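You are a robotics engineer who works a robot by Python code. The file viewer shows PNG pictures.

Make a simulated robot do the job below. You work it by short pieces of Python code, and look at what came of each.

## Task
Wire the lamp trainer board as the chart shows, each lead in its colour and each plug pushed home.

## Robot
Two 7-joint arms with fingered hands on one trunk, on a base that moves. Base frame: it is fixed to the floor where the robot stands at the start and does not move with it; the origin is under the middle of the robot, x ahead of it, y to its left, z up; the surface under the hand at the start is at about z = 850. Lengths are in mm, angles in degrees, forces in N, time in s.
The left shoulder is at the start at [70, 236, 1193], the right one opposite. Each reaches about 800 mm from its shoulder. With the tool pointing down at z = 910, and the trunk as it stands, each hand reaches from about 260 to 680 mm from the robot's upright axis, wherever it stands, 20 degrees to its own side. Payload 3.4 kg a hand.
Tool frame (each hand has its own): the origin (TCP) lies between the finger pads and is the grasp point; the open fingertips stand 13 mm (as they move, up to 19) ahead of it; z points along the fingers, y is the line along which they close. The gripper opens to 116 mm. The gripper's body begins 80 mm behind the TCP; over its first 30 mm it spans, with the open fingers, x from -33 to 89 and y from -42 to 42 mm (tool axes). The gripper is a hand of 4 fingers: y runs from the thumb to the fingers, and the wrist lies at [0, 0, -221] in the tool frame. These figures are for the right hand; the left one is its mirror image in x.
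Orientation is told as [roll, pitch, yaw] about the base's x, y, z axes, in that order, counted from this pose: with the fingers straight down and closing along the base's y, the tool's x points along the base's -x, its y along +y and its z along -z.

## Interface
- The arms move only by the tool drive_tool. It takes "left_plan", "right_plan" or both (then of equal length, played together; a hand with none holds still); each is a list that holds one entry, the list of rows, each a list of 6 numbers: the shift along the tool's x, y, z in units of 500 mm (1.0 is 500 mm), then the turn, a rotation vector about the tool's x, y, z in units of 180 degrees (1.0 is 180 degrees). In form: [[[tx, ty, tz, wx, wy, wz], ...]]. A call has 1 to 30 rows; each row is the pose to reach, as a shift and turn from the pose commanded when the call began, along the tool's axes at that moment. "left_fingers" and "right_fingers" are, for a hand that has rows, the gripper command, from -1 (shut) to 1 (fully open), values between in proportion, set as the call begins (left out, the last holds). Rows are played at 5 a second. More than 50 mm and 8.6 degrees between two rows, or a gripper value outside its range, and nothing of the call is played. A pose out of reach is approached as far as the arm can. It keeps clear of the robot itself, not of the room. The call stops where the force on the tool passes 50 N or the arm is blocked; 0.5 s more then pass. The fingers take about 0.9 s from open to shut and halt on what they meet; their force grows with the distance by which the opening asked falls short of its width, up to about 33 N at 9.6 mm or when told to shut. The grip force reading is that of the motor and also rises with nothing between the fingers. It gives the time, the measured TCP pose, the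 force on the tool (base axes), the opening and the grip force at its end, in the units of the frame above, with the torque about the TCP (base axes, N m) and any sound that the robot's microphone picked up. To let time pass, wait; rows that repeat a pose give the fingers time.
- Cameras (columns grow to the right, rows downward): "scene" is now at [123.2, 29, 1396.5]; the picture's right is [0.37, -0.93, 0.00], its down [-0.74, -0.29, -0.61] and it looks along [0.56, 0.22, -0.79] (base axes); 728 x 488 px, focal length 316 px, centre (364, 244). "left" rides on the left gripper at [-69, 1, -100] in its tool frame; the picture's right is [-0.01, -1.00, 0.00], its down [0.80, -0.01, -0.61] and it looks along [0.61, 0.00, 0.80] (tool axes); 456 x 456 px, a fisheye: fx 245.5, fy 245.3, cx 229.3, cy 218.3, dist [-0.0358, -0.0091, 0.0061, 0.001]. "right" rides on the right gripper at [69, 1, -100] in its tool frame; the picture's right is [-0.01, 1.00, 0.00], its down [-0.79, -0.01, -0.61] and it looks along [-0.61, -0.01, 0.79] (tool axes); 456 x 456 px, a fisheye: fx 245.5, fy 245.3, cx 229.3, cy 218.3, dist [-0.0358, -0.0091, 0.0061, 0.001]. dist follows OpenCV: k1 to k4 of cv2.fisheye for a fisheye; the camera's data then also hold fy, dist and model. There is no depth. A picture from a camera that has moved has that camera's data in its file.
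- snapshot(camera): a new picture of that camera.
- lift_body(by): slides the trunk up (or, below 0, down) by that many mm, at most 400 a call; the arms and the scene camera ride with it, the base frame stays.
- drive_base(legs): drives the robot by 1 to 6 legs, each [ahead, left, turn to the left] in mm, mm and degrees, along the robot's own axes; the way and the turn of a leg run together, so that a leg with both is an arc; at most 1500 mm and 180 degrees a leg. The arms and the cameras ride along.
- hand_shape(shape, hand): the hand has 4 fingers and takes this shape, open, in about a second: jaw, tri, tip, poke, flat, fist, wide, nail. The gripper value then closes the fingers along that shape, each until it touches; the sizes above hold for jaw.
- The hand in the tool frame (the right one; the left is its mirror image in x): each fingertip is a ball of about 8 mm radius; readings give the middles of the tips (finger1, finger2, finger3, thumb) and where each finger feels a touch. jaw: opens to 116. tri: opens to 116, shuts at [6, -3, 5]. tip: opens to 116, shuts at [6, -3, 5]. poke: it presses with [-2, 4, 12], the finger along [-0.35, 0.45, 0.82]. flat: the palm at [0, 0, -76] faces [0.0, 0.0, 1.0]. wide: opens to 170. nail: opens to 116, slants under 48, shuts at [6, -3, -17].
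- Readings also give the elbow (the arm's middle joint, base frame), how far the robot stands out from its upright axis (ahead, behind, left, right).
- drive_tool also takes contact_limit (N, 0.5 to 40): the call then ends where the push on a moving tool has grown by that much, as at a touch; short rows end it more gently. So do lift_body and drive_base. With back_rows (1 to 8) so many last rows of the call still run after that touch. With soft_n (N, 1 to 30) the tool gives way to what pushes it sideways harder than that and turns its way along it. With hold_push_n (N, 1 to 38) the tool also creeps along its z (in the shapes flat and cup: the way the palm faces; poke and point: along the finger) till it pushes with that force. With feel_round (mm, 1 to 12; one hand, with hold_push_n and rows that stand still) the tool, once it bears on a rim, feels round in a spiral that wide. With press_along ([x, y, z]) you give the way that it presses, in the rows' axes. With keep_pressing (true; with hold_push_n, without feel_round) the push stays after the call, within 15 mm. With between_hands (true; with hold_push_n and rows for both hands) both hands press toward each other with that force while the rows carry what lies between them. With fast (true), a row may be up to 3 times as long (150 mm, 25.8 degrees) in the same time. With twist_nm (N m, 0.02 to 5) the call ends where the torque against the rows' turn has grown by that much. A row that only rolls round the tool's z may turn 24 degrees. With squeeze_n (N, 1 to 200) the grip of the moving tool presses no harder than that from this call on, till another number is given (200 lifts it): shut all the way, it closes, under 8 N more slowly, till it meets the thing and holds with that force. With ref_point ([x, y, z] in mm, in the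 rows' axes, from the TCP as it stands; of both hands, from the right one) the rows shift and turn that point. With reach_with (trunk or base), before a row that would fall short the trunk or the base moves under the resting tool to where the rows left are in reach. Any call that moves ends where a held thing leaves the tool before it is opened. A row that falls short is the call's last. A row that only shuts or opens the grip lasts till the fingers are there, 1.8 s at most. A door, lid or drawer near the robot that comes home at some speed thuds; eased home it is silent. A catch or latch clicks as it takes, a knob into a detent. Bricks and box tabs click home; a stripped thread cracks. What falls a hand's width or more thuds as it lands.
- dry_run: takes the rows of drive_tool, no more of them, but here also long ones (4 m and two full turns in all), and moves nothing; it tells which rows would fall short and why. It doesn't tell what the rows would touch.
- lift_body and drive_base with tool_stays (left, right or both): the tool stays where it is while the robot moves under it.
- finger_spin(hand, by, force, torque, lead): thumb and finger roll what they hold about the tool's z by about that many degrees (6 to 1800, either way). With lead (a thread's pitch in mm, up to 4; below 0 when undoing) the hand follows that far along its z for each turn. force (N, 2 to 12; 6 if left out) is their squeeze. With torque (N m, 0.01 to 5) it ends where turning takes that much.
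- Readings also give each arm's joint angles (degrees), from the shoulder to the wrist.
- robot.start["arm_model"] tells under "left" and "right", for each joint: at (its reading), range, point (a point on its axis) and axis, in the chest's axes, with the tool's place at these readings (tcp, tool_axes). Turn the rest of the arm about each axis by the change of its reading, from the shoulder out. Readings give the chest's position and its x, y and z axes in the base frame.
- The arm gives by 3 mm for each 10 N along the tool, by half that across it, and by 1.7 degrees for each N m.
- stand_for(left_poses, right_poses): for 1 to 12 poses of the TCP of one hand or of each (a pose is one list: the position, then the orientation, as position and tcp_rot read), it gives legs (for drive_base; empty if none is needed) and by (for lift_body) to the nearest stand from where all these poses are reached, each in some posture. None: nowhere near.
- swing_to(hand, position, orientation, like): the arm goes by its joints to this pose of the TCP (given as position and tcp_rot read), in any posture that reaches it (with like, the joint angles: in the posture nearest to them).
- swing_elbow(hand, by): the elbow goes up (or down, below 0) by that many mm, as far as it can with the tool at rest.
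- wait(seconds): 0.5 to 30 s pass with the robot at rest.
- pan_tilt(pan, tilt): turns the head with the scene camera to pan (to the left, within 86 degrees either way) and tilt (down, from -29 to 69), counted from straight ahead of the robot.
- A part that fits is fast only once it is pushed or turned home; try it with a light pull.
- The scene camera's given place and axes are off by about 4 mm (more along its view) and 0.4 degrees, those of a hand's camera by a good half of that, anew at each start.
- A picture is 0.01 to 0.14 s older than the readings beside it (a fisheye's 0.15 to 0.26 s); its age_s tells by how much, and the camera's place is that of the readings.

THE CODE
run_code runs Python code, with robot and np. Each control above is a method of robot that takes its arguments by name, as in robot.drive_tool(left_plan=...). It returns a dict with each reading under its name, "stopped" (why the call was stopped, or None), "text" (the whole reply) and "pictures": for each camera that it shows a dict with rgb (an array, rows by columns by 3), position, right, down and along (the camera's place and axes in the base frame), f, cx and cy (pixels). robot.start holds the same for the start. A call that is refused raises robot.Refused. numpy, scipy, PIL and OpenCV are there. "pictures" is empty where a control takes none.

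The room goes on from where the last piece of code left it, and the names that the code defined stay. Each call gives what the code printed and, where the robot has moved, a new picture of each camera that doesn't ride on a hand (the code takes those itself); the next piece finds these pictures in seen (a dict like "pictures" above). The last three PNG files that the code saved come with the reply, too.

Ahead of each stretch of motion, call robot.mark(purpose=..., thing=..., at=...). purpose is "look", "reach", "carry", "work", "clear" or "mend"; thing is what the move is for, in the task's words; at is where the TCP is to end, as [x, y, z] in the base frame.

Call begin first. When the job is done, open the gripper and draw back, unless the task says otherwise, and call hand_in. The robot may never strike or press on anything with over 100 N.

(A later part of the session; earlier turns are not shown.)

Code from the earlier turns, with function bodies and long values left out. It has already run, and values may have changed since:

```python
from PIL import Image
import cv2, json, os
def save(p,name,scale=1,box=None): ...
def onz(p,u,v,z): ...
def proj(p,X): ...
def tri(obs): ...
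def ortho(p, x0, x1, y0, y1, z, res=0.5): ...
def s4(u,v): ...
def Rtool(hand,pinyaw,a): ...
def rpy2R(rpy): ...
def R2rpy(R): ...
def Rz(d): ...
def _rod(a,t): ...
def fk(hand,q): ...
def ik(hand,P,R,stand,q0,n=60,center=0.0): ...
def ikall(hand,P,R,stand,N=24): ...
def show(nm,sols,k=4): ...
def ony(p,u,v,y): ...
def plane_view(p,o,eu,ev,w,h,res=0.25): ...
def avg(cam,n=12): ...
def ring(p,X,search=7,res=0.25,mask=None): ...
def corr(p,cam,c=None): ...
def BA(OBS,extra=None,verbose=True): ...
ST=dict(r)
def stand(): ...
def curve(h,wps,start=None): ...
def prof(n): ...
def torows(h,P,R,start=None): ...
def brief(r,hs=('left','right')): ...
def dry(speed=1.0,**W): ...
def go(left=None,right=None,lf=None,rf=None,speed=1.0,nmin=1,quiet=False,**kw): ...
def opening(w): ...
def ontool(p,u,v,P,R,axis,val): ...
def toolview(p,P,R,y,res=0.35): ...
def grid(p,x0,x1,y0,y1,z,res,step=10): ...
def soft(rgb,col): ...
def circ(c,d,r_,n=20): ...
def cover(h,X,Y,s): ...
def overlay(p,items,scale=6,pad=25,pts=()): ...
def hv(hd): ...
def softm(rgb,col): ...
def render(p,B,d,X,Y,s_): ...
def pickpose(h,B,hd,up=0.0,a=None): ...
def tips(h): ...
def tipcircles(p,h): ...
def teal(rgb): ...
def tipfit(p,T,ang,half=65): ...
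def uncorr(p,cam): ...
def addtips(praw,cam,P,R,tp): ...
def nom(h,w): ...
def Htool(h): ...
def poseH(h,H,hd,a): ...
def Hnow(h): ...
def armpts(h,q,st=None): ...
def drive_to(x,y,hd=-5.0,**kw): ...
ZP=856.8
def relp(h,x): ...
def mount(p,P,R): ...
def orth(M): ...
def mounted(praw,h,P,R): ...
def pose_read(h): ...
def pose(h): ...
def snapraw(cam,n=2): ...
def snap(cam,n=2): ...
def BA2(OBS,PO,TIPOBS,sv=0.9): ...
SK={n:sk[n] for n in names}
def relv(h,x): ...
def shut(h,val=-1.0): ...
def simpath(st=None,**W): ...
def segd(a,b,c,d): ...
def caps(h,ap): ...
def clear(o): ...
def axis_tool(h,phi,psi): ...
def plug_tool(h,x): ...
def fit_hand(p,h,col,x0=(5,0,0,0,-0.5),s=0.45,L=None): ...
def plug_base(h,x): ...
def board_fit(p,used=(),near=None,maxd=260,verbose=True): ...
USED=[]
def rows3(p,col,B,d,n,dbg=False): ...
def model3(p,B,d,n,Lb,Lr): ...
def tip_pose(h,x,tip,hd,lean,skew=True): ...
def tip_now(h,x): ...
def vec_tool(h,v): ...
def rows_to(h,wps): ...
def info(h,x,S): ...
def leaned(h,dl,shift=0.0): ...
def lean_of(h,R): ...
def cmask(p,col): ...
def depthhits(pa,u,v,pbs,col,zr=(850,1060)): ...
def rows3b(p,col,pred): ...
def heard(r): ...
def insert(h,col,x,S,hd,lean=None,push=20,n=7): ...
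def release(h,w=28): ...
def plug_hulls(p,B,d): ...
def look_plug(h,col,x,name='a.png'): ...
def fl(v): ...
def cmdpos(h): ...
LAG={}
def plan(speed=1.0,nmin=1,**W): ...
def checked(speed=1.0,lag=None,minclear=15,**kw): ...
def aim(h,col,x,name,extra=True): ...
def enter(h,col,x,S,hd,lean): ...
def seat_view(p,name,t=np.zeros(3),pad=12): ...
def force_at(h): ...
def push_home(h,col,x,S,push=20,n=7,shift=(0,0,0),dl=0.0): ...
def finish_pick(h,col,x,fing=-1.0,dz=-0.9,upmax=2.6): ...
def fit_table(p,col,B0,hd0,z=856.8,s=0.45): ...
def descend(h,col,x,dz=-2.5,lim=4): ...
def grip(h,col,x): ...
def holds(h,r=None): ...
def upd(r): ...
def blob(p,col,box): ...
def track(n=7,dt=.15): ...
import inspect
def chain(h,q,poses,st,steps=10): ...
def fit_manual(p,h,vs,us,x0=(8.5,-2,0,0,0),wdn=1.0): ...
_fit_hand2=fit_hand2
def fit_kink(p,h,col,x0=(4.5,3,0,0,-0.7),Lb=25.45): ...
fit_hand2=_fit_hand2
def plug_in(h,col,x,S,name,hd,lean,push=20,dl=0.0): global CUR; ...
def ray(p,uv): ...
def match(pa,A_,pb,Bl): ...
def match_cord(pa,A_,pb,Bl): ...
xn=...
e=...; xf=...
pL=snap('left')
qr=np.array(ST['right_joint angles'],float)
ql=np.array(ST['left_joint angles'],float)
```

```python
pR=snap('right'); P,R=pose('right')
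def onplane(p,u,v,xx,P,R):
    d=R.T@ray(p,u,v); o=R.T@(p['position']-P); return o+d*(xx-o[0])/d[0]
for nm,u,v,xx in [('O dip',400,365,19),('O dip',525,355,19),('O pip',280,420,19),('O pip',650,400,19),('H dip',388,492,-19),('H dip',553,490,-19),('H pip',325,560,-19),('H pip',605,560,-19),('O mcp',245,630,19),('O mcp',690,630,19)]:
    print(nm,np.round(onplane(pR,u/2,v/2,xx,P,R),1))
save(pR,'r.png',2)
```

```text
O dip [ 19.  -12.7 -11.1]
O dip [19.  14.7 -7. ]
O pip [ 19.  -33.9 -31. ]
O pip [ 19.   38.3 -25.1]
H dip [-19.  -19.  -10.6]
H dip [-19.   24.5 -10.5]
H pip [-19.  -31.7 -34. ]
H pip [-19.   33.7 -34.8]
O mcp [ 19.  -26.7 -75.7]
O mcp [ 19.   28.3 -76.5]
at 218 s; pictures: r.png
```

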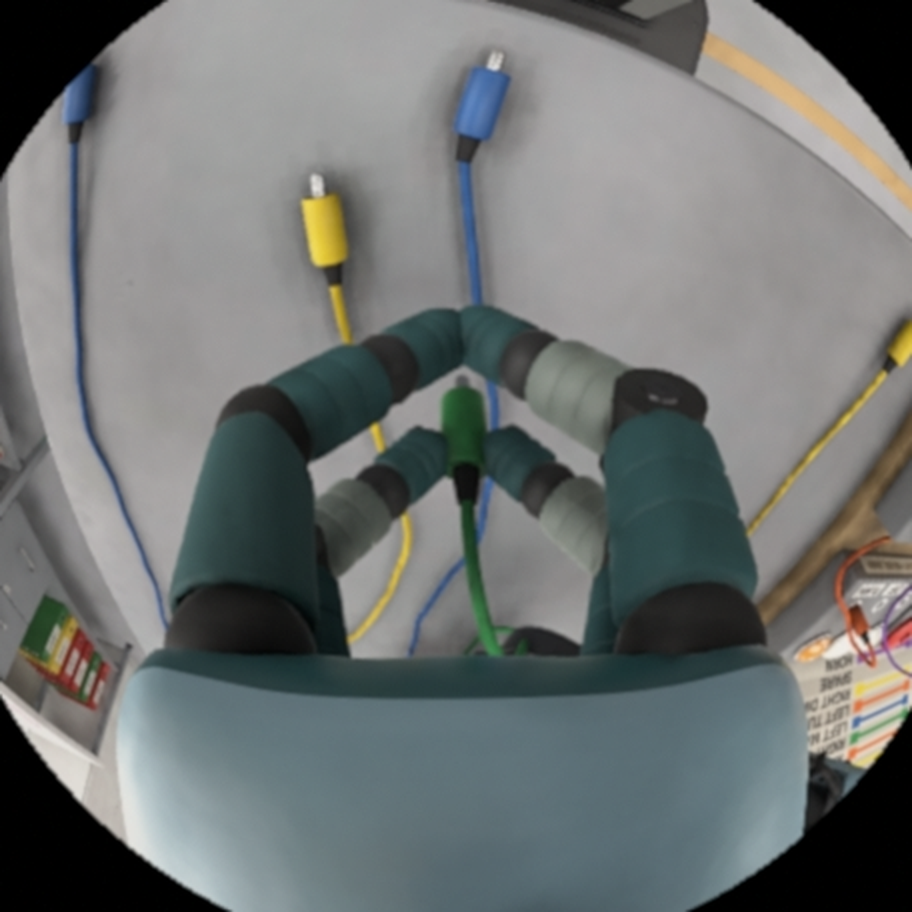

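```python
def fingercaps(w=0.0):
    C=[]
    for sg in (1,-1):
        for xx,pts in ((19,[(4+w*1.9,4),(15+w*1.5,-9),(37+w*.8,-28),(28,-76)]),(-19,[(11.5+w,4.3),(22+w*.8,-10),(40+w*.5,-32),(28,-76)])):
            for (a,b,r_) in zip(pts[:-1],pts[1:],(8.3,9.3,11)): C.append((np.array([xx,sg*a[0],a[1]]),np.array([xx,sg*b[0],b[1]]),r_))
    return C
def sock_clear(name,hd,others,lean=11,s=7,w=0.0):
    P,R=poseH('right',SK[name]+[0,0,25.3-s],hd,-lean); best=99
    for a,b,r_ in fingercaps(w):
        a=P+R@a; b=P+R@b
        for n in others:
            S_=SK[n]
            if np.linalg.norm(S_-SK[name])>130: continue
            best=min(best,segd(a,b,S_,S_+[0,0,21])-7.5-r_,segd(a,b,S_,S_+[0,0,33])-3.5-r_)
    return best
done=list(USED); hds=list(range(0,360,15)); print('     ',' '.join('%4d'%h for h in hds))
for pair in (('5','RF'),('1','RM'),('6','LM'),('7','LT'),('3','LD'),('8','RD')):
    for n in pair:
        print('%-5s'%n,' '.join('%4.0f'%sock_clear(n,h,done) for h in hds)); print(' open',' '.join('%4.0f'%sock_clear(n,h,done,w=6) for h in hds)); done.append(n)
```

```text
0   15   30   45   60   75   90  105  120  135  150  165  180  195  210  225  240  255  270  285  300  315  330  345
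5        8   10    4   -7   -8   -5   -4   -9  -10   -5   -2    1    4   -1   -5   -0   12   13   16   23   28   24   19   12
 open    6    7    2   -9  -10   -2    1   -7  -12   -8   -4    5    7   -1   -7   -2   10   11   14   20   26   22   16   10
RF      52   48   38   34   38   46   48   41   35   36   44   53   55   61   70   78   84   88   89   86   78   71   64   57
 open   48   43   34   32   38   47   47   41   33   32   39   51   53   59   68   77   83   88   89   85   76   69   62   54
1       11   16   22   27   31   34   35   32   28   24   19   12    8   10    4   -7   -8   -5   -4   -9  -10    1   11    8
 open    8   14   20   25   30   34   36   31   27   22   16   10    6    7    2   -9  -10   -2    1   -7  -12   -2    9    5
RM      44   39   29   25   29   37   38   33   25   27   35   44   46   44   36   36   43   51   53   45   39   40   48   48
 open   41   35   25   22   29   37   40   32   23   22   31   41   43   41   35   33   38   50   53   46   37   37   44   45
6        4   -1   -5   -0   12   13   16   23   29   34   38   41   42   39   33   28   25   16    8   11    4   -5   -2    1
 open    5   -1   -7   -2   10   11   14   20   26   32   37   42   43   39   31   26   23   12    5   11    1   -8   -4    5
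LM      46   52   61   69   64   57   54   46   38   35   41   44   44   39   29   25   29   37   38   33   25   27   35   44
 open   43   50   59   67   61   54   52   42   34   33   40   43   41   35   25   22   29   37   40   32   23   22   31   41
7        4   -1   -5   -7   -8   -5   -4   -9  -10    1   11    8   11   16   22   27   25   18   13   14    4   -5   -2    1
 open    6   -1   -7   -9  -10   -2    1   -7  -12   -2    9    5    8   14   20   25   23   16   12   13    1   -8   -4    5
LT      60   66   74   83   89   93   94   91   85   77   68   62   58   52   42   39   43   51   53   45   39   40   48   58
 open   57   64   72   81   88   93   94   90   84   76   66   59   55   47   38   36   42   52   54   46   37   37   44   55
3        8   10    4   -7   -8   -5   -4   -9  -10    1   11    8    8   10    4   -7   -8   -5   -4   -9  -10    1   11    8
 open    6    7    2   -9  -10   -2    1   -7  -12   -2    9    5    5    7    2   -9  -10   -2    1   -7  -12   -2    9    5
LD      12   13    3   -6   -4   -1    1   -4   -8   -0   12   11   12   13    3   -6   -4   -1    1   -4   -8   -0   12   11
 open   10   11    2  -10   -6    2    5   -3   -9   -3   10    9   10   11    2  -10   -6    2    5   -3   -9   -3   10    9
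8        4   -1   -5   -7   -8   -5   -4   -9  -10    1   11    8   11   16   22   27   25   16    8   11    4   -5   -2    1
 open    5   -1   -7   -9  -10   -2    1   -7  -12   -2    9    5    8   14   20   25   23   12    5   11    1   -8   -4    5
RD      12   13    3   -6   -4   -1    1   -4   -8   -0   12   11   12   13    3   -6   -4   -1    1   -4   -8   -0   12   11
 open   10   11    2  -10   -6    2    5   -3   -9   -3   10    9   10   11    2  -10   -6    2    5   -3   -9   -3   10    9
at 218 s; pictures: none, as the robot has not moved
```

```python
H=Hnow('left')
WL=[poseH('left',H+[-10,2,32],-3,68),poseH('left',(720,200,1040),35,38),poseH('left',(500,250,1060),92,-10)]
WR=[poseH('right',(480,20,1000),205,-5),poseH('right',(490,-10,1050),235,-10)]
o=simpath(left=WL,right=WR); clear(o)
ql2=o['left'][-1][0]; qr2=o['right'][-1][0]
for st in [(140,350,-4,1178),(150,380,-4,1178),(160,410,-4,1178)]:
    print(st)
    chain('left',ql2,[('RF',poseH('left',SK['RF']+[0,0,20],90,-13)),('away',poseH('left',[520,720,1120],75,10))],st)
    chain('right',qr2,[('5',poseH('right',SK['5']+[0,0,20],258,-13))],st)
```

```text
left max err 0.0 min margin 11 end q [111.  52. -89. 133. 112. -84. -91.] elbow [ 453.  608. 1249.]
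right max err 5.4 min margin 0 end q [111.  76. -90. 141. 108. -89. -82.] elbow [ 296. -311. 1214.]
clearance [ 80.  75.  75.  83.  98. 110. 120. 131. 145. 161. 179. 185. 191. 194. 196. 198. 199.]
(140, 350, -4, 1178)
  RF       err 2.6 (max 2.6) margin 0 (min 0) [ 82.  61. -93. 144.  81. -74. -93.] elbow [ 401.  793. 1156.]
  away     err 3.1 (max 3.9) margin 0 (min 0) [ 170.   83. -142.  116.  100. -115. -162.] elbow [ 279.  846. 1226.]
  5        err 0.0 (max 0.0) margin 16 (min 3) [ 87.  -7. -95.  87.  85. -72. -77.] elbow [ 467.  153. 1163.]
(150, 380, -4, 1178)
  RF       err 0.0 (max 0.0) margin 0 (min 0) [ 86.  53. -97. 144.  79. -73. -84.] elbow [ 440.  797. 1161.]
  away     err 0.0 (max 3.9) margin 0 (min 0) [ 164.   82. -134.  121.  103. -115. -155.] elbow [ 293.  874. 1229.]
  5        err 0.0 (max 0.0) margin 22 (min 3) [ 88.  -1. -96.  96.  84. -72. -74.] elbow [ 481.  152. 1166.]
(160, 410, -4, 1178)
  RF       err 0.0 (max 0.0) margin 2 (min 2) [ 87.  44. -98. 142.  78. -73. -77.] elbow [ 476.  794. 1164.]
  away     err 0.0 (max 2.6) margin 0 (min 0) [ 151.   80. -120.  125.  107. -115. -148.] elbow [ 314.  901. 1234.]
  5        err 0.0 (max 0.0) margin 28 (min 3) [ 88.   5. -96. 104.  83. -72. -72.] elbow [ 490.  152. 1168.]
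at 218 s; pictures: none, as the robot has not moved
```

```python
WL=[poseH('left',H+[-10,2,32],-3,68),poseH('left',(720,190,1040),35,38),poseH('left',(520,205,1055),90,-10)]
WR=[poseH('right',(495,30,990),203,-5),poseH('right',(560,-20,1040),230,-10)]
o=simpath(left=WL,right=WR); clear(o)
ql2=o['left'][-1][0]; qr2=o['right'][-1][0]; st=(135,440,-4,1178)
chain('left',ql2,[('RF',poseH('left',SK['RF']+[0,0,20],90,-13)),('away',poseH('left',[540,700,1120],75,15))],st)
chain('right',qr2,[('5',poseH('right',SK['5']+[0,0,20],258,-13))],st)
robot.mark(purpose="carry", thing="second green lead to RIGHT FOG and fuse 5", at=fl(SK['RF']+[0,0,30]))
r=checked(left=WL,right=WR,speed=.95)
if r and holds('left') and holds('right'):
    r=drive_to(135,440,-4); holds('left'); holds('right')
pL=snap('left',3); xl,e=fit_hand2(pL,'left','green',(7,0,-2,0,-1)); print(xl,e)
pR=snap('right',3); xr,e=fit_hand2(pR,'right','green',(5,0,0,0,-1)); print(xr,e)
Image.fromarray(np.hstack([overlay(pL,[plug_base('left',xl)]),overlay(pR,[plug_base('right',xr)])])).save('a.png'); save(snap('scene'),'s.png',2)
```

```text
left max err 0.0 min margin 12 end q [108.  41. -89. 125. 109. -83. -91.] elbow [ 486.  565. 1251.]
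right max err 0.0 min margin 2 end q [104.  68. -89. 128. 102. -88. -84.] elbow [ 333. -299. 1211.]
clearance [ 79.  71.  68.  75.  90.  95. 100. 105. 113. 123. 135. 140. 145. 147. 152. 159. 163.]
  RF       err 0.0 (max 0.0) margin 10 (min 10) [ 88.  37. -97. 134.  80. -72. -79.] elbow [ 469.  795. 1167.]
  away     err 0.0 (max 0.0) margin 3 (min 3) [ 131.   65. -105.  118.  105. -112. -141.] elbow [ 351.  897. 1267.]
  5        err 0.0 (max 0.0) margin 35 (min 15) [ 87.  12. -95. 105.  83. -73. -78.] elbow [ 462.  153. 1160.]
left [524.1, 223.4, 1057.3] [0.3, 9.9, 90.2] F [0.4, 0.1, 0.3] w 1.9 g 33.0 q [100.0, 39.0, -80.0, 124.0, 105.0, -89.0, -90.0]
right [548.2, -34.4, 1041.7] [-0.1, -10.1, 50.2] F [0.2, 0.1, -0.7] w 3.1 g 32.5 q [119.0, 68.0, -104.0, 128.0, 105.0, -84.0, -85.0]
t 222.3 stopped None chest [176.3, 194.9, 1179.3] ['left_touch: [-, [18.7, 7.1, 4.7], [19.1, -6.8, 4.5], -]', 'right_touch: [-, [-19.2, 7.1, 3.7], [-18.9, -5.9, 4.1], -]', "left joints allow a turn about the tool's z of: [80.0, -300.0]", "right joints allow a turn about the tool's z of: [260.0, -80.0]"]
left holds: half gap 6.9, offset -0.1
right holds: half gap 6.5, offset 0.0
stand [ 135.1  455.2   -4.  1179.3] None
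left holds: half gap 6.6, offset 0.7
right holds: half gap 7.0, offset 0.2
[ 6.7 -6.   0.4 -0.4 -1. ] [ 0.4 -2.3  1.8  9. ]
[ 4.7  1.7 -1.9  1.  -1. ] [-0.1  0.8 -0.7 12. ]
at 225 s; pictures: scene, a.png, s.png
```

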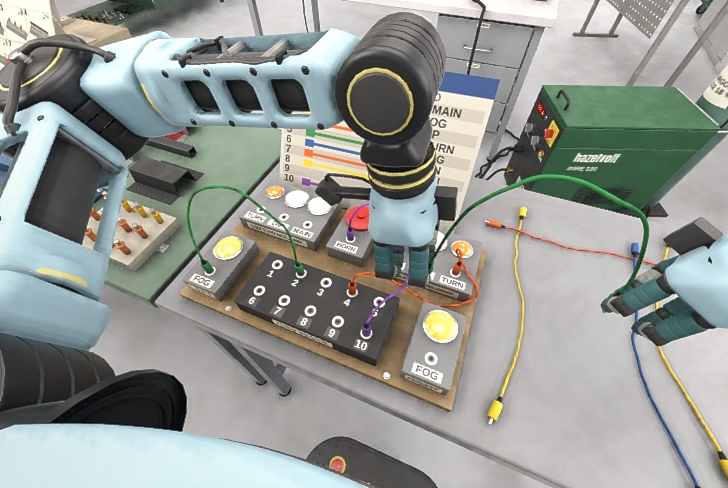

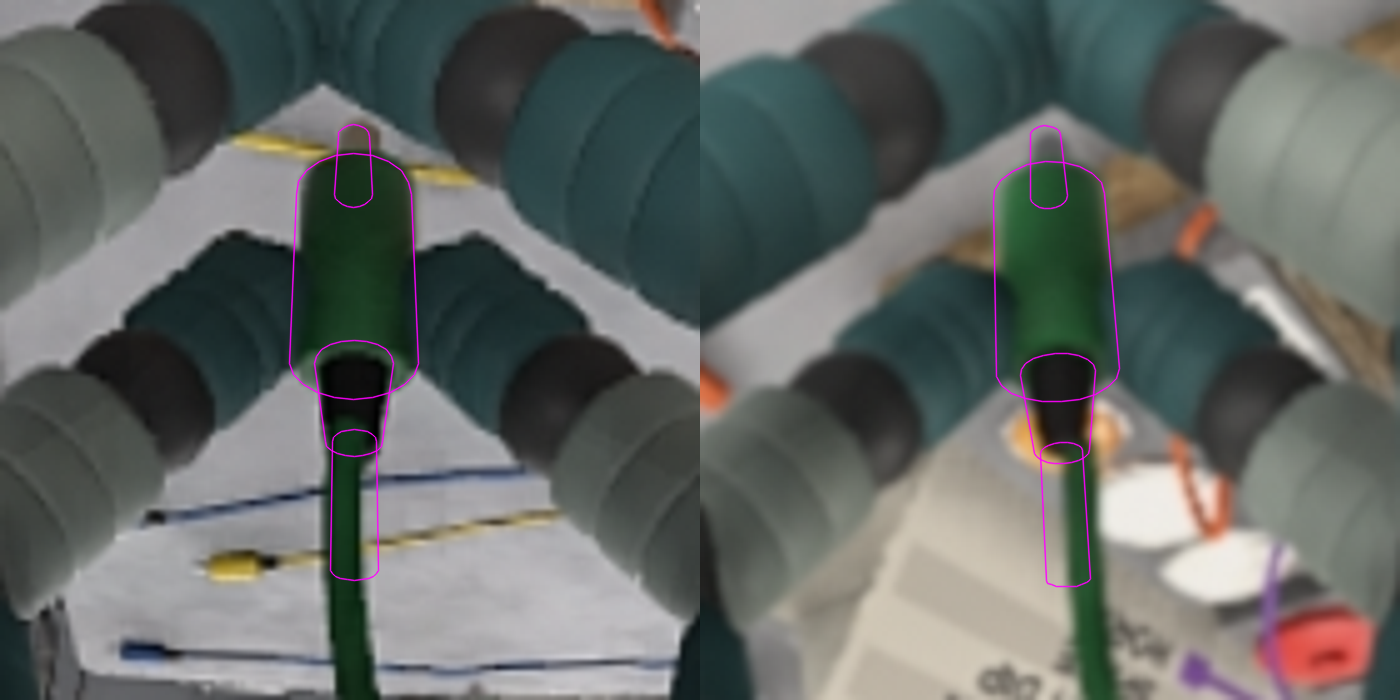

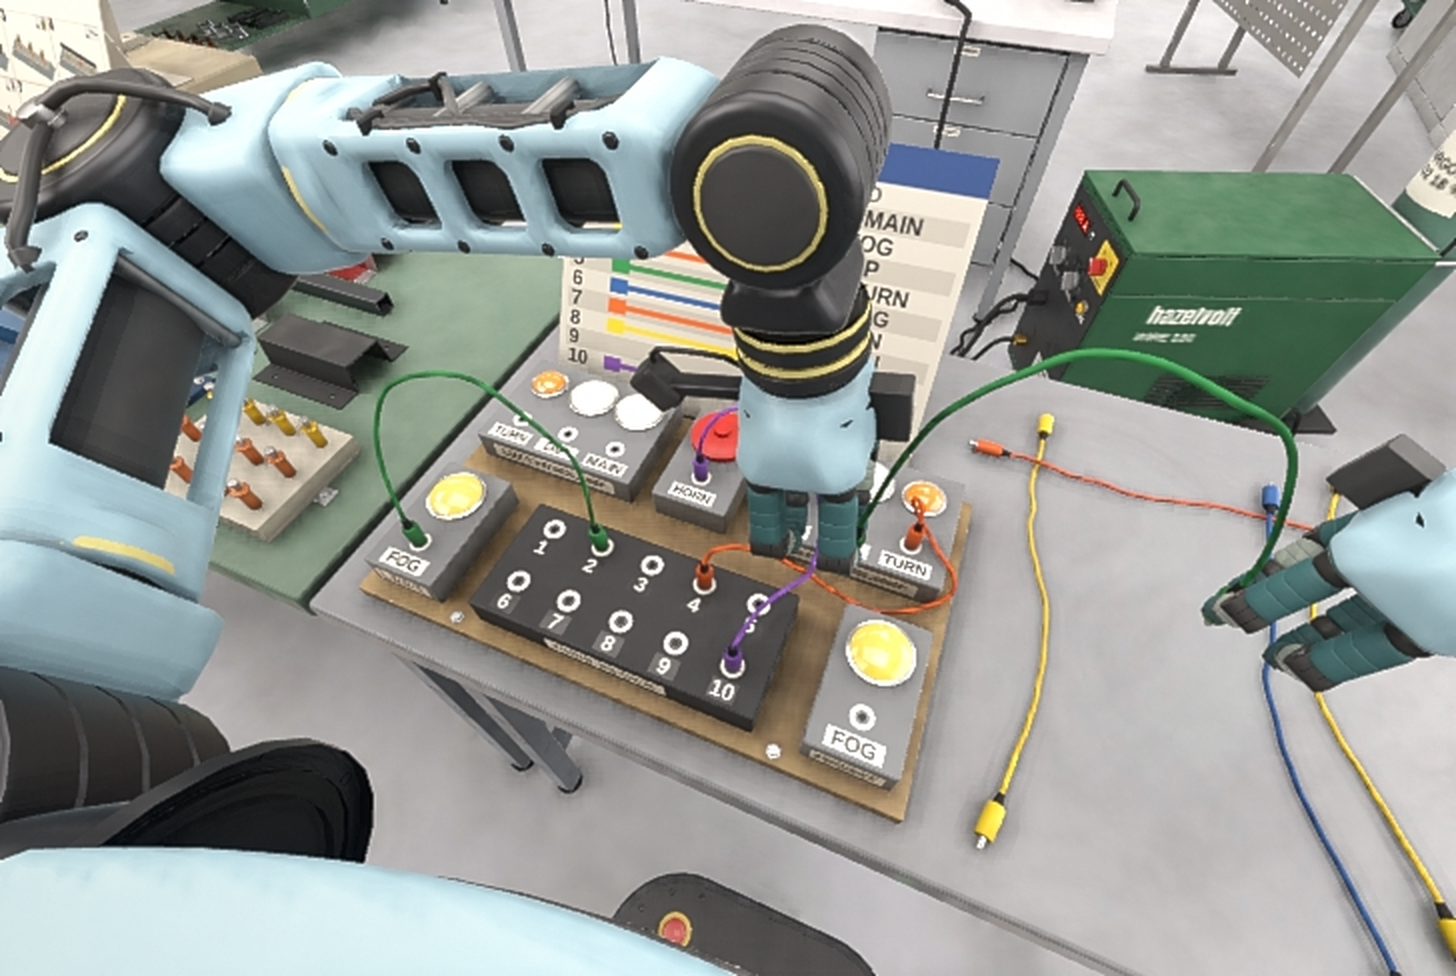

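```python
src=inspect.getsource(_fit_hand2).replace("return (model3(p,*mk(z),Lb,Lr)-m)@e","return (model3(p,*mk(z),Lb,Lr)-m)@e*[1,1,.25]")
exec(src); _fit_hand2=fit_hand2
xl,e=fit_hand2(pL,'left','green',(7,0,-2,0,-1)); print(xl,e)
xr,e=fit_hand2(pR,'right','green',(5,0,0,0,-1)); print(xr,e)
hdl,leanl=92,12
WL=[tip_pose('left',xl,SK['RF']+[8,3,50],hdl,leanl),tip_pose('left',xl,SK['RF']+[0,0,10],hdl,leanl)]
WR=[poseH('right',(520,205,1000),240,-10)]
r=checked(left=WL,right=WR,speed=.8)
if r: xl,S=aim('left','green',xl,'RF'); print(cmdpos('left')-pose('left')[0])
```

```text
[ 7.4 -1.3  0.4 -0.4 -1. ] [ 0.  -0.3  1.1  9. ]
[ 4.4 -0.  -1.8  1.  -1. ] [-0.   0.1 -0.4 12. ]
left [436.2, 440.3, 937.2] [-0.3, 12.0, 91.9] F [-0.1, 0.1, -0.6] w 1.9 g 33.0 q [90.0, 32.0, -95.0, 132.0, 83.0, -75.0, -73.0]
right [510.5, 188.3, 999.7] [-0.1, -9.9, 60.0] F [0.4, -0.5, -0.7] w 3.1 g 33.0 q [113.0, 76.0, -107.0, 128.0, 100.0, -82.0, -103.0]
t 226.1 stopped None chest [139.8, 453.7, 1177.5] ['left_touch: [-, [18.5, 7.3, 4.2], [18.9, -7.2, 5.1], -]', 'right_touch: [-, [-19.1, 8.2, 4.2], [-19.6, -6.5, 4.7], -]', "left joints allow a turn about the tool's z of: [100.0, -250.0]", "right joints allow a turn about the tool's z of: [270.0, -70.0]"]
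board shift [ 0.2  1.  -1.1] [('5', 0.84, [-0.1, -0.1]), ('RD', 0.88, [0.4, 0.4])]
[ 7.5 -1.2  0.1 -0.5 -1. ] [-0.   0.1 -0.3  0. ] tip-socket [-1.2 -2.5 10.7] axis [0.002, 0.067, -0.998]
[ 0.3  0.1 -0.1]
at 226 s; pictures: scene, a.png, h.png
```

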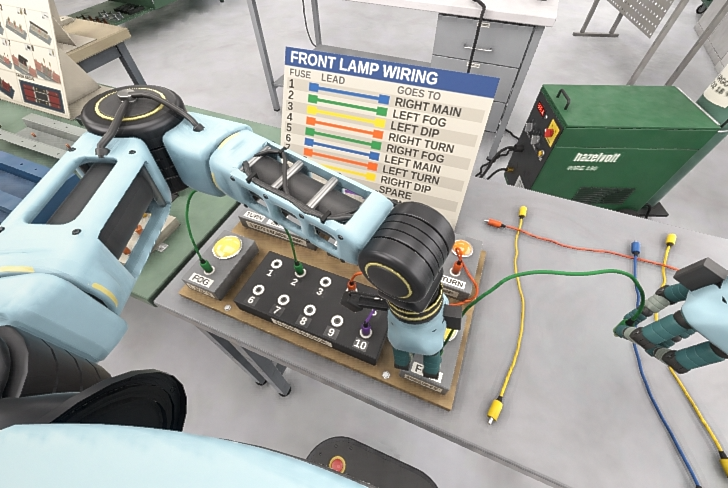

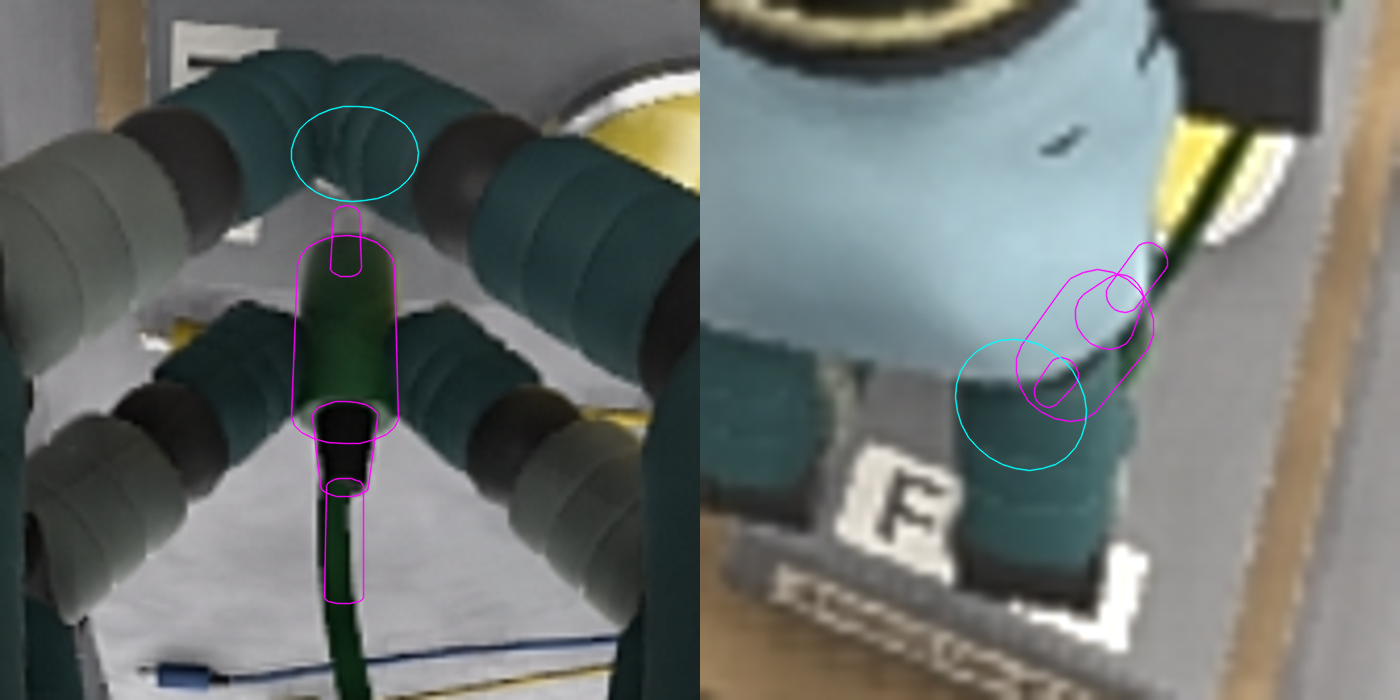

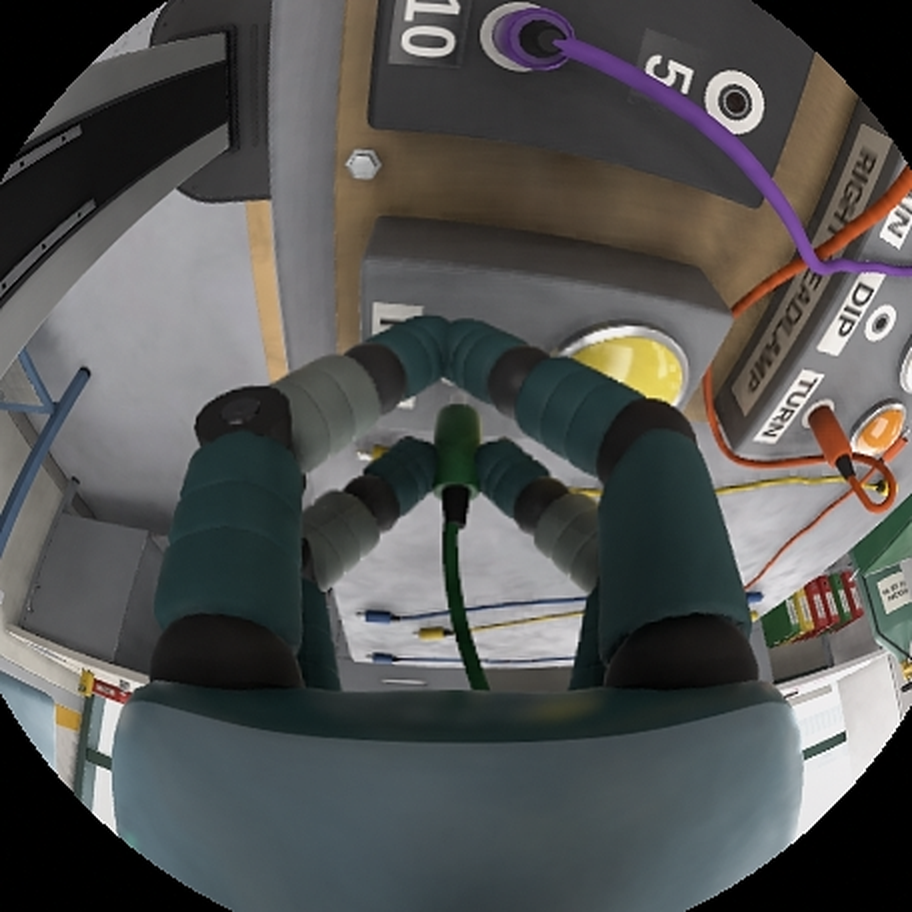

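```python
ok=plug_in('left','green',xl,S,'RF',hdl,13,dl=-2.0); print(ok)
```

```text
enter [-0.5 -0.5 -3.8] [ 8.  -2.6  0.1 -0.3 -1. ] F [-0.3, -0.9, 7.0] False [] [None, [19.1, 7.4, 4.0], [18.5, -7.0, 3.2], None]
push [-0.8  0.1 -9.7] [ 8.7 -4.   0.3 -0.5 -1. ] [0.1, -1.3, 17.8] None ['heard: snap'] push acts 7 mm from the pinch toward the free pair (Fz 17.8) lean 11.6
True
at 229 s; pictures: scene, b.png, a.png
```

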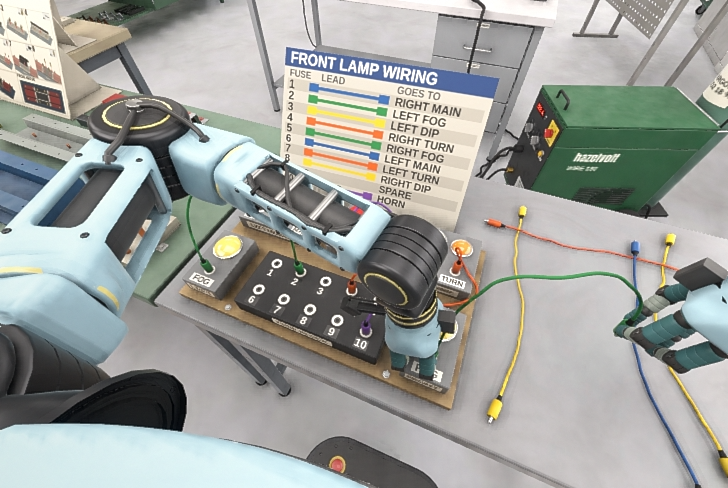

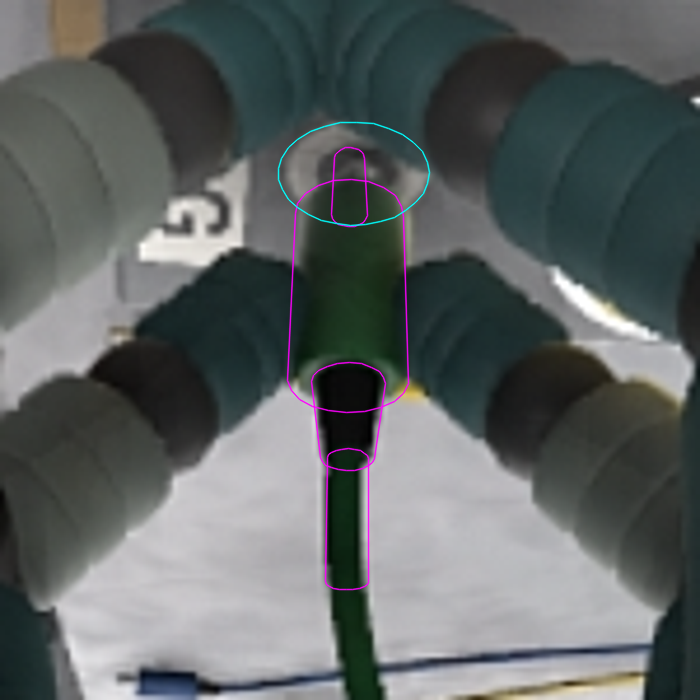

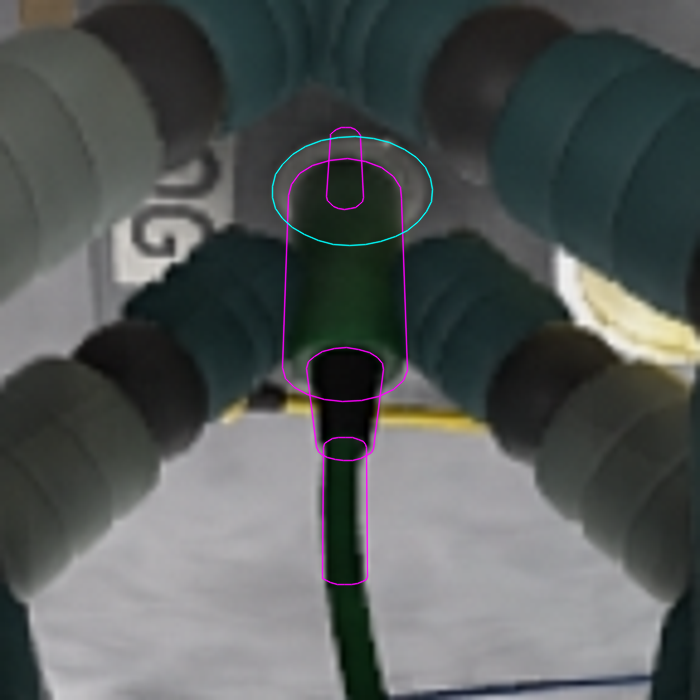

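```python
H=Hnow('left')
robot.mark(purpose="clear", thing="green plug in RIGHT FOG", at=[545,720,1120])
release('left')
pR=snap('right',3); xr,e=fit_hand2(pR,'right','green',xr); print(xr,e); holds('right')
hdr,leanr=260,15
WL=[poseH('left',H+[0,15,95],90,-10),poseH('left',(490,580,1100),85,0),poseH('left',(550,720,1125),72,18)]
WR=[poseH('right',(570,300,1035),245,-10),poseH('right',(555,470,1030),255,-13),tip_pose('right',xr,SK['5']+[4,3,50],hdr,leanr),tip_pose('right',xr,SK['5']+[0,0,11],hdr,leanr)]
LAG.update(right=4); clear(simpath(left=WL,right=WR)); LAG.clear()
robot.mark(purpose="carry", thing="green plug to fuse socket 5", at=fl(WR[-1][0]))
r=checked(left=WL,right=WR,speed=.85,lag={'right':4})
if r: holds('right'); xr,S=aim('right','green',xr,'5'); print(cmdpos('right')-pose('right')[0])
```

```text
[ 4.4 -0.2 -2.3  1.2 -1. ] [-0.   0.1 -0.2 12. ]
right holds: half gap 6.9, offset -0.4
left max err 0.0 min margin 1 end q [ 130.   63. -103.  117.  101. -114. -144.] elbow [ 358.  908. 1268.]
right max err 0.0 min margin 16 end q [ 92.  16. -96. 107.  91. -69. -83.] elbow [ 458.  146. 1183.]
clearance [174. 181. 205. 241. 262. 266. 260. 251. 234. 206. 169. 153. 163. 174.]
left [555.4, 736.1, 1136.4] [0.0, -17.8, 72.1] F [-0.8, 0.5, 0.3] w 27.4 g 0.0 q [133.0, 62.0, -106.0, 117.0, 103.0, -112.0, -144.0]
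right [503.9, 504.0, 945.4] [2.4, -15.5, 79.5] F [-0.1, -0.5, -0.6] w 3.1 g 33.2 q [103.0, 15.0, -105.0, 109.0, 99.0, -59.0, -83.0]
t 235.0 stopped None chest [141.3, 456.2, 1179.2] ['right_touch: [-, [-19.2, 8.0, 4.1], [-18.9, -6.3, 4.5], -]', "left joints allow a turn about the tool's z of: [20.0, -320.0]", "right joints allow a turn about the tool's z of: [290.0, -80.0]"]
right holds: half gap 7.2, offset 0.0
board shift [1.3 0.1 0.2] [('RM', 0.85, [0.1, -0.1]), ('RD', 0.85, [-0.0, 0.0])]
[  5.3 -10.    0.2   1.3  -1. ] [ 0.  -0.1  0.4 12. ] tip-socket [-2.   5.5 17.4] axis [-0.018, 0.153, -0.988]
[-0.2 -0.  -0.3]
at 235 s; pictures: scene, a.png, h.png
```

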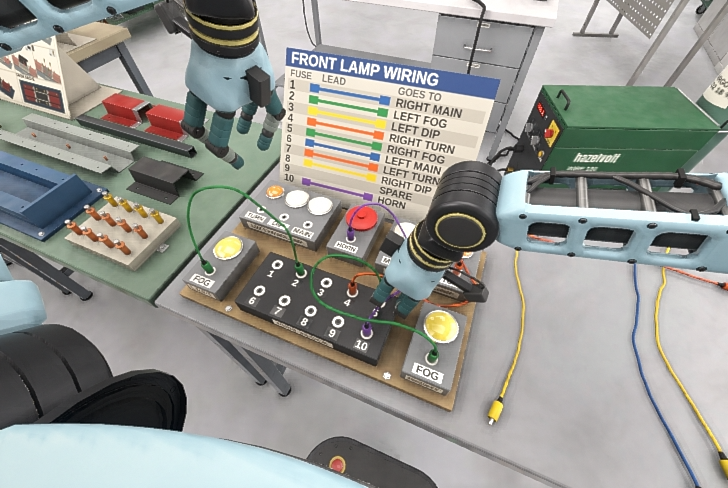

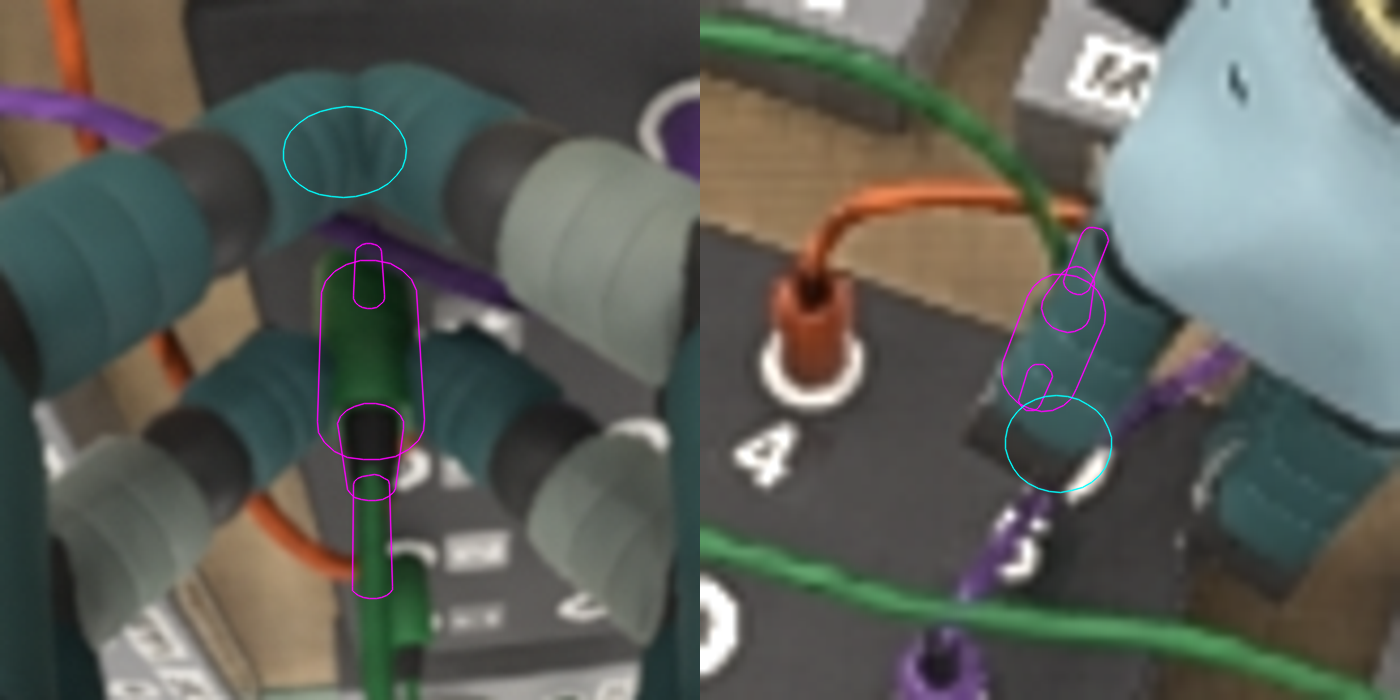

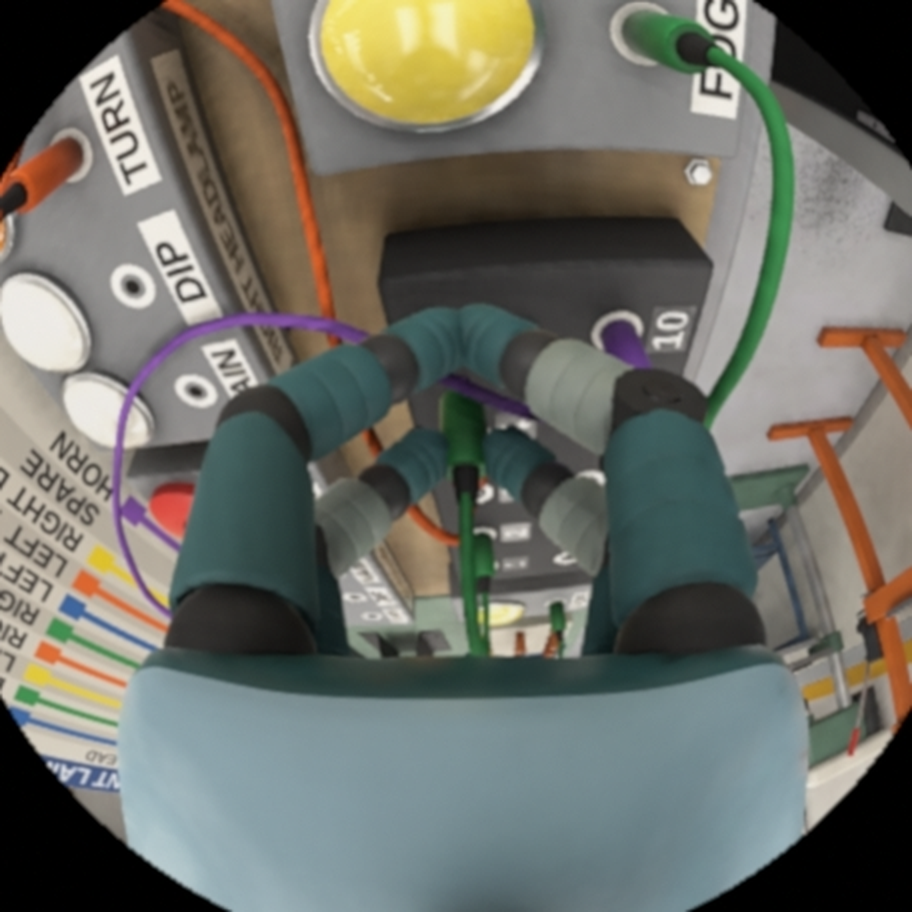

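```python
def zoomgrid(p,u0=205,v0=185,w=65,h=90,k=11,g=.7):
    im=cv2.resize(p['rgb'][v0:v0+h,u0:u0+w],None,fx=k,fy=k,interpolation=cv2.INTER_CUBIC); im=(255*(im/255.)**g).astype(np.uint8)
    for v in range(v0+5,v0+h,5): cv2.putText(im,str(v),(0,int((v-v0+.5)*k)+4),0,.4,(255,0,0),1); cv2.line(im,(28,int((v-v0+.5)*k)),(40,int((v-v0+.5)*k)),(255,0,0),1)
    for u in range(u0+5,u0+w,5): cv2.putText(im,str(u),(int((u-u0+.5)*k)-12,12),0,.4,(255,0,0),1); cv2.line(im,(int((u-u0+.5)*k),14),(int((u-u0+.5)*k),26),(255,0,0),1)
    return im
p2=snap('right',4)
Image.fromarray(np.hstack([zoomgrid(pR,200,180,65,80),zoomgrid(p2,200,180,65,80)])).save('a.png')
```

```text
at 235 s; pictures: a.png
```

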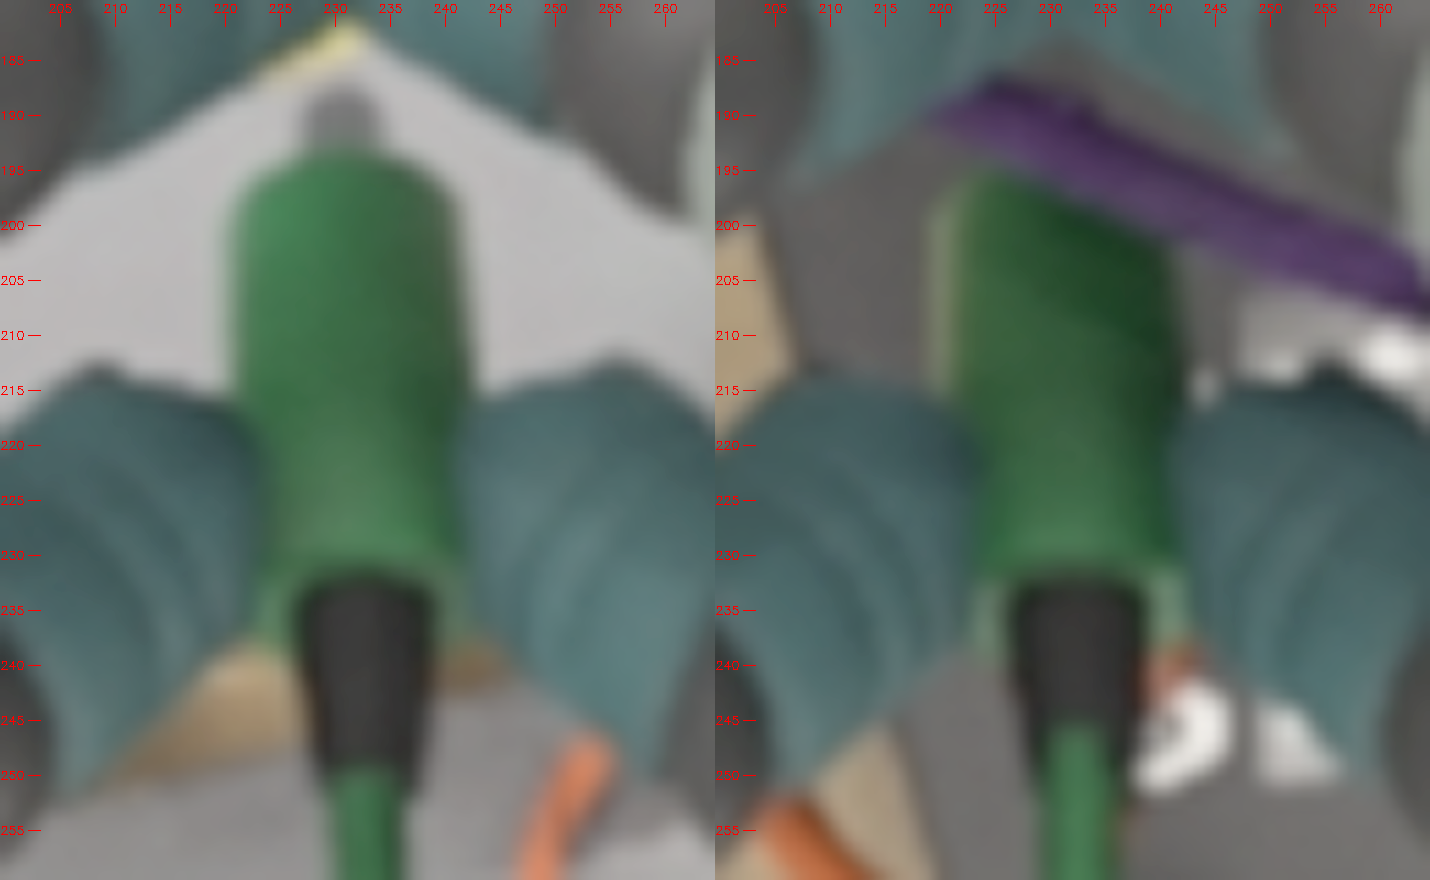

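```python
xr=np.array([4.4,-0.2,-2.3,1.2,-1.]); print(tip_now('right',xr)-S)
fixed_fit=lambda p,h,col,x0,**k:(np.array(x0,float),np.zeros(4))
fit_hand2=fixed_fit; CUR='5'
robot.mark(purpose="work", thing="green plug into fuse socket 5", at=fl(tip_pose('right',xr,S-[0,0,10],hdr,leanr)[0]))
d,x2,S2=enter('right','green',xr,S,hdr,leanr)
fit_hand2=_fit_hand2
save(snap('right'),'h.png',2)
```

```text
[-1.5  0.2 16. ]
enter [ 1.4  0.1 -3.6] [ 4.4 -0.2 -2.3  1.2 -1. ] F [0.0, 1.0, 5.9] False [] [None, [-19.4, 8.0, 4.3], [-18.7, -6.0, 4.0], None]
at 237 s; pictures: scene, b.png, h.png
```

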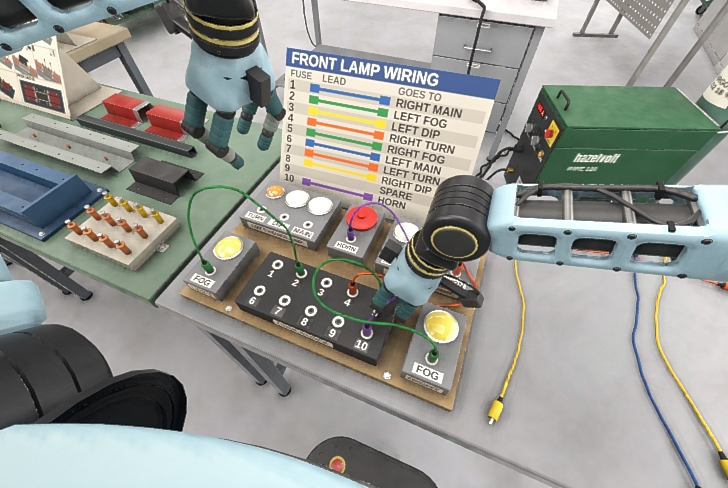

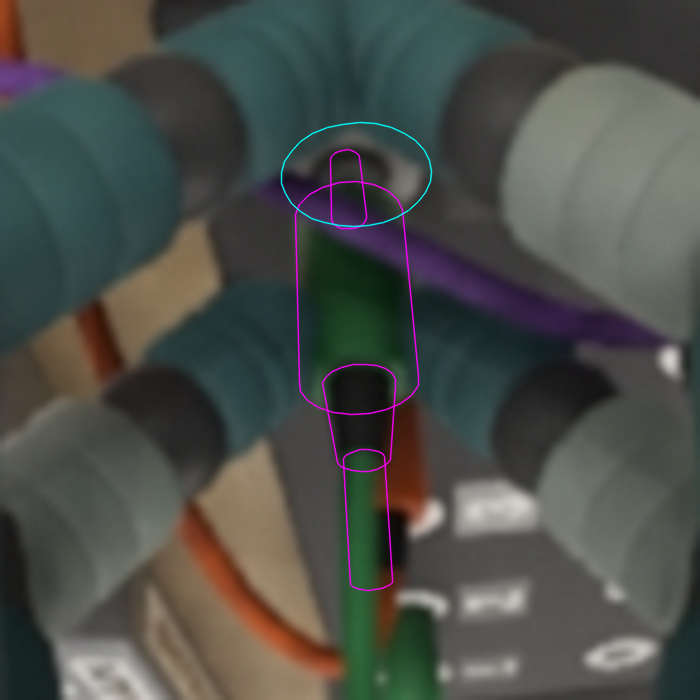

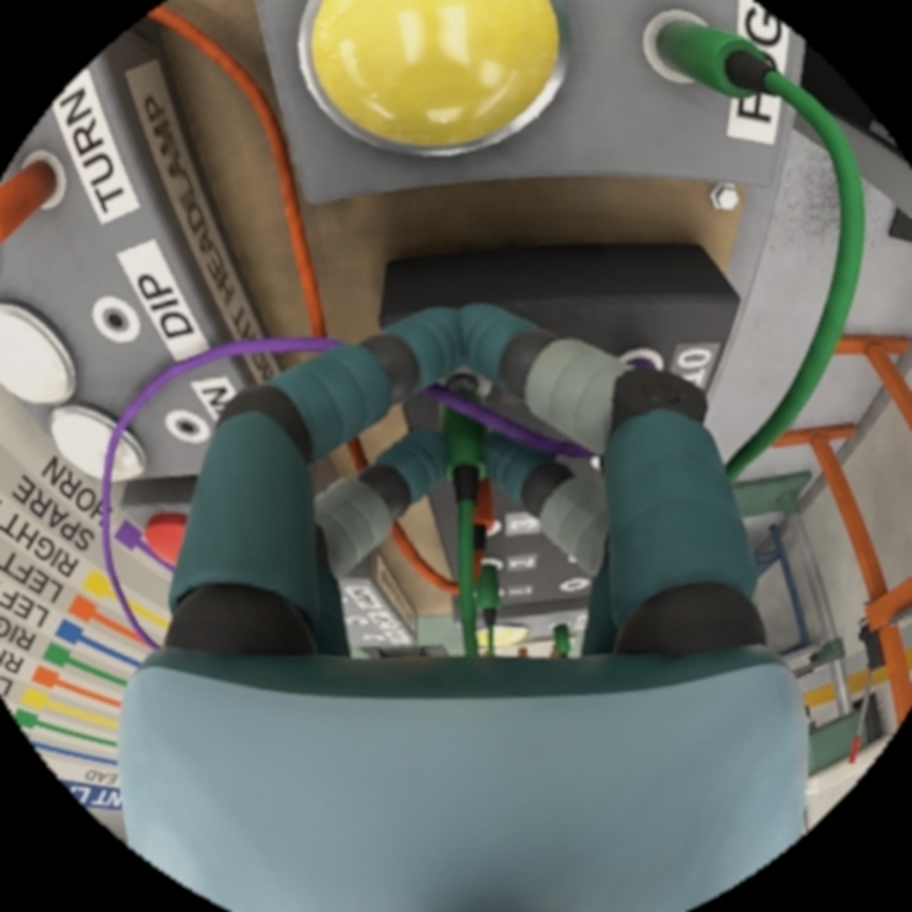

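```python
fit_hand2=fixed_fit
ok=push_home('right','green',xr,S2,push=20,shift=(-0.3,0.3,0),dl=-1.5); print(ok)
fit_hand2=_fit_hand2
```

```text
push [  1.   -0.4 -11.5] [ 4.4 -0.2 -2.3  1.2 -1. ] [-0.7, -1.0, 18.7] None ['heard: snap'] push acts -0 mm from the pinch toward the free pair (Fz 18.7) lean 13.9
True
at 238 s; pictures: scene, a.png
```

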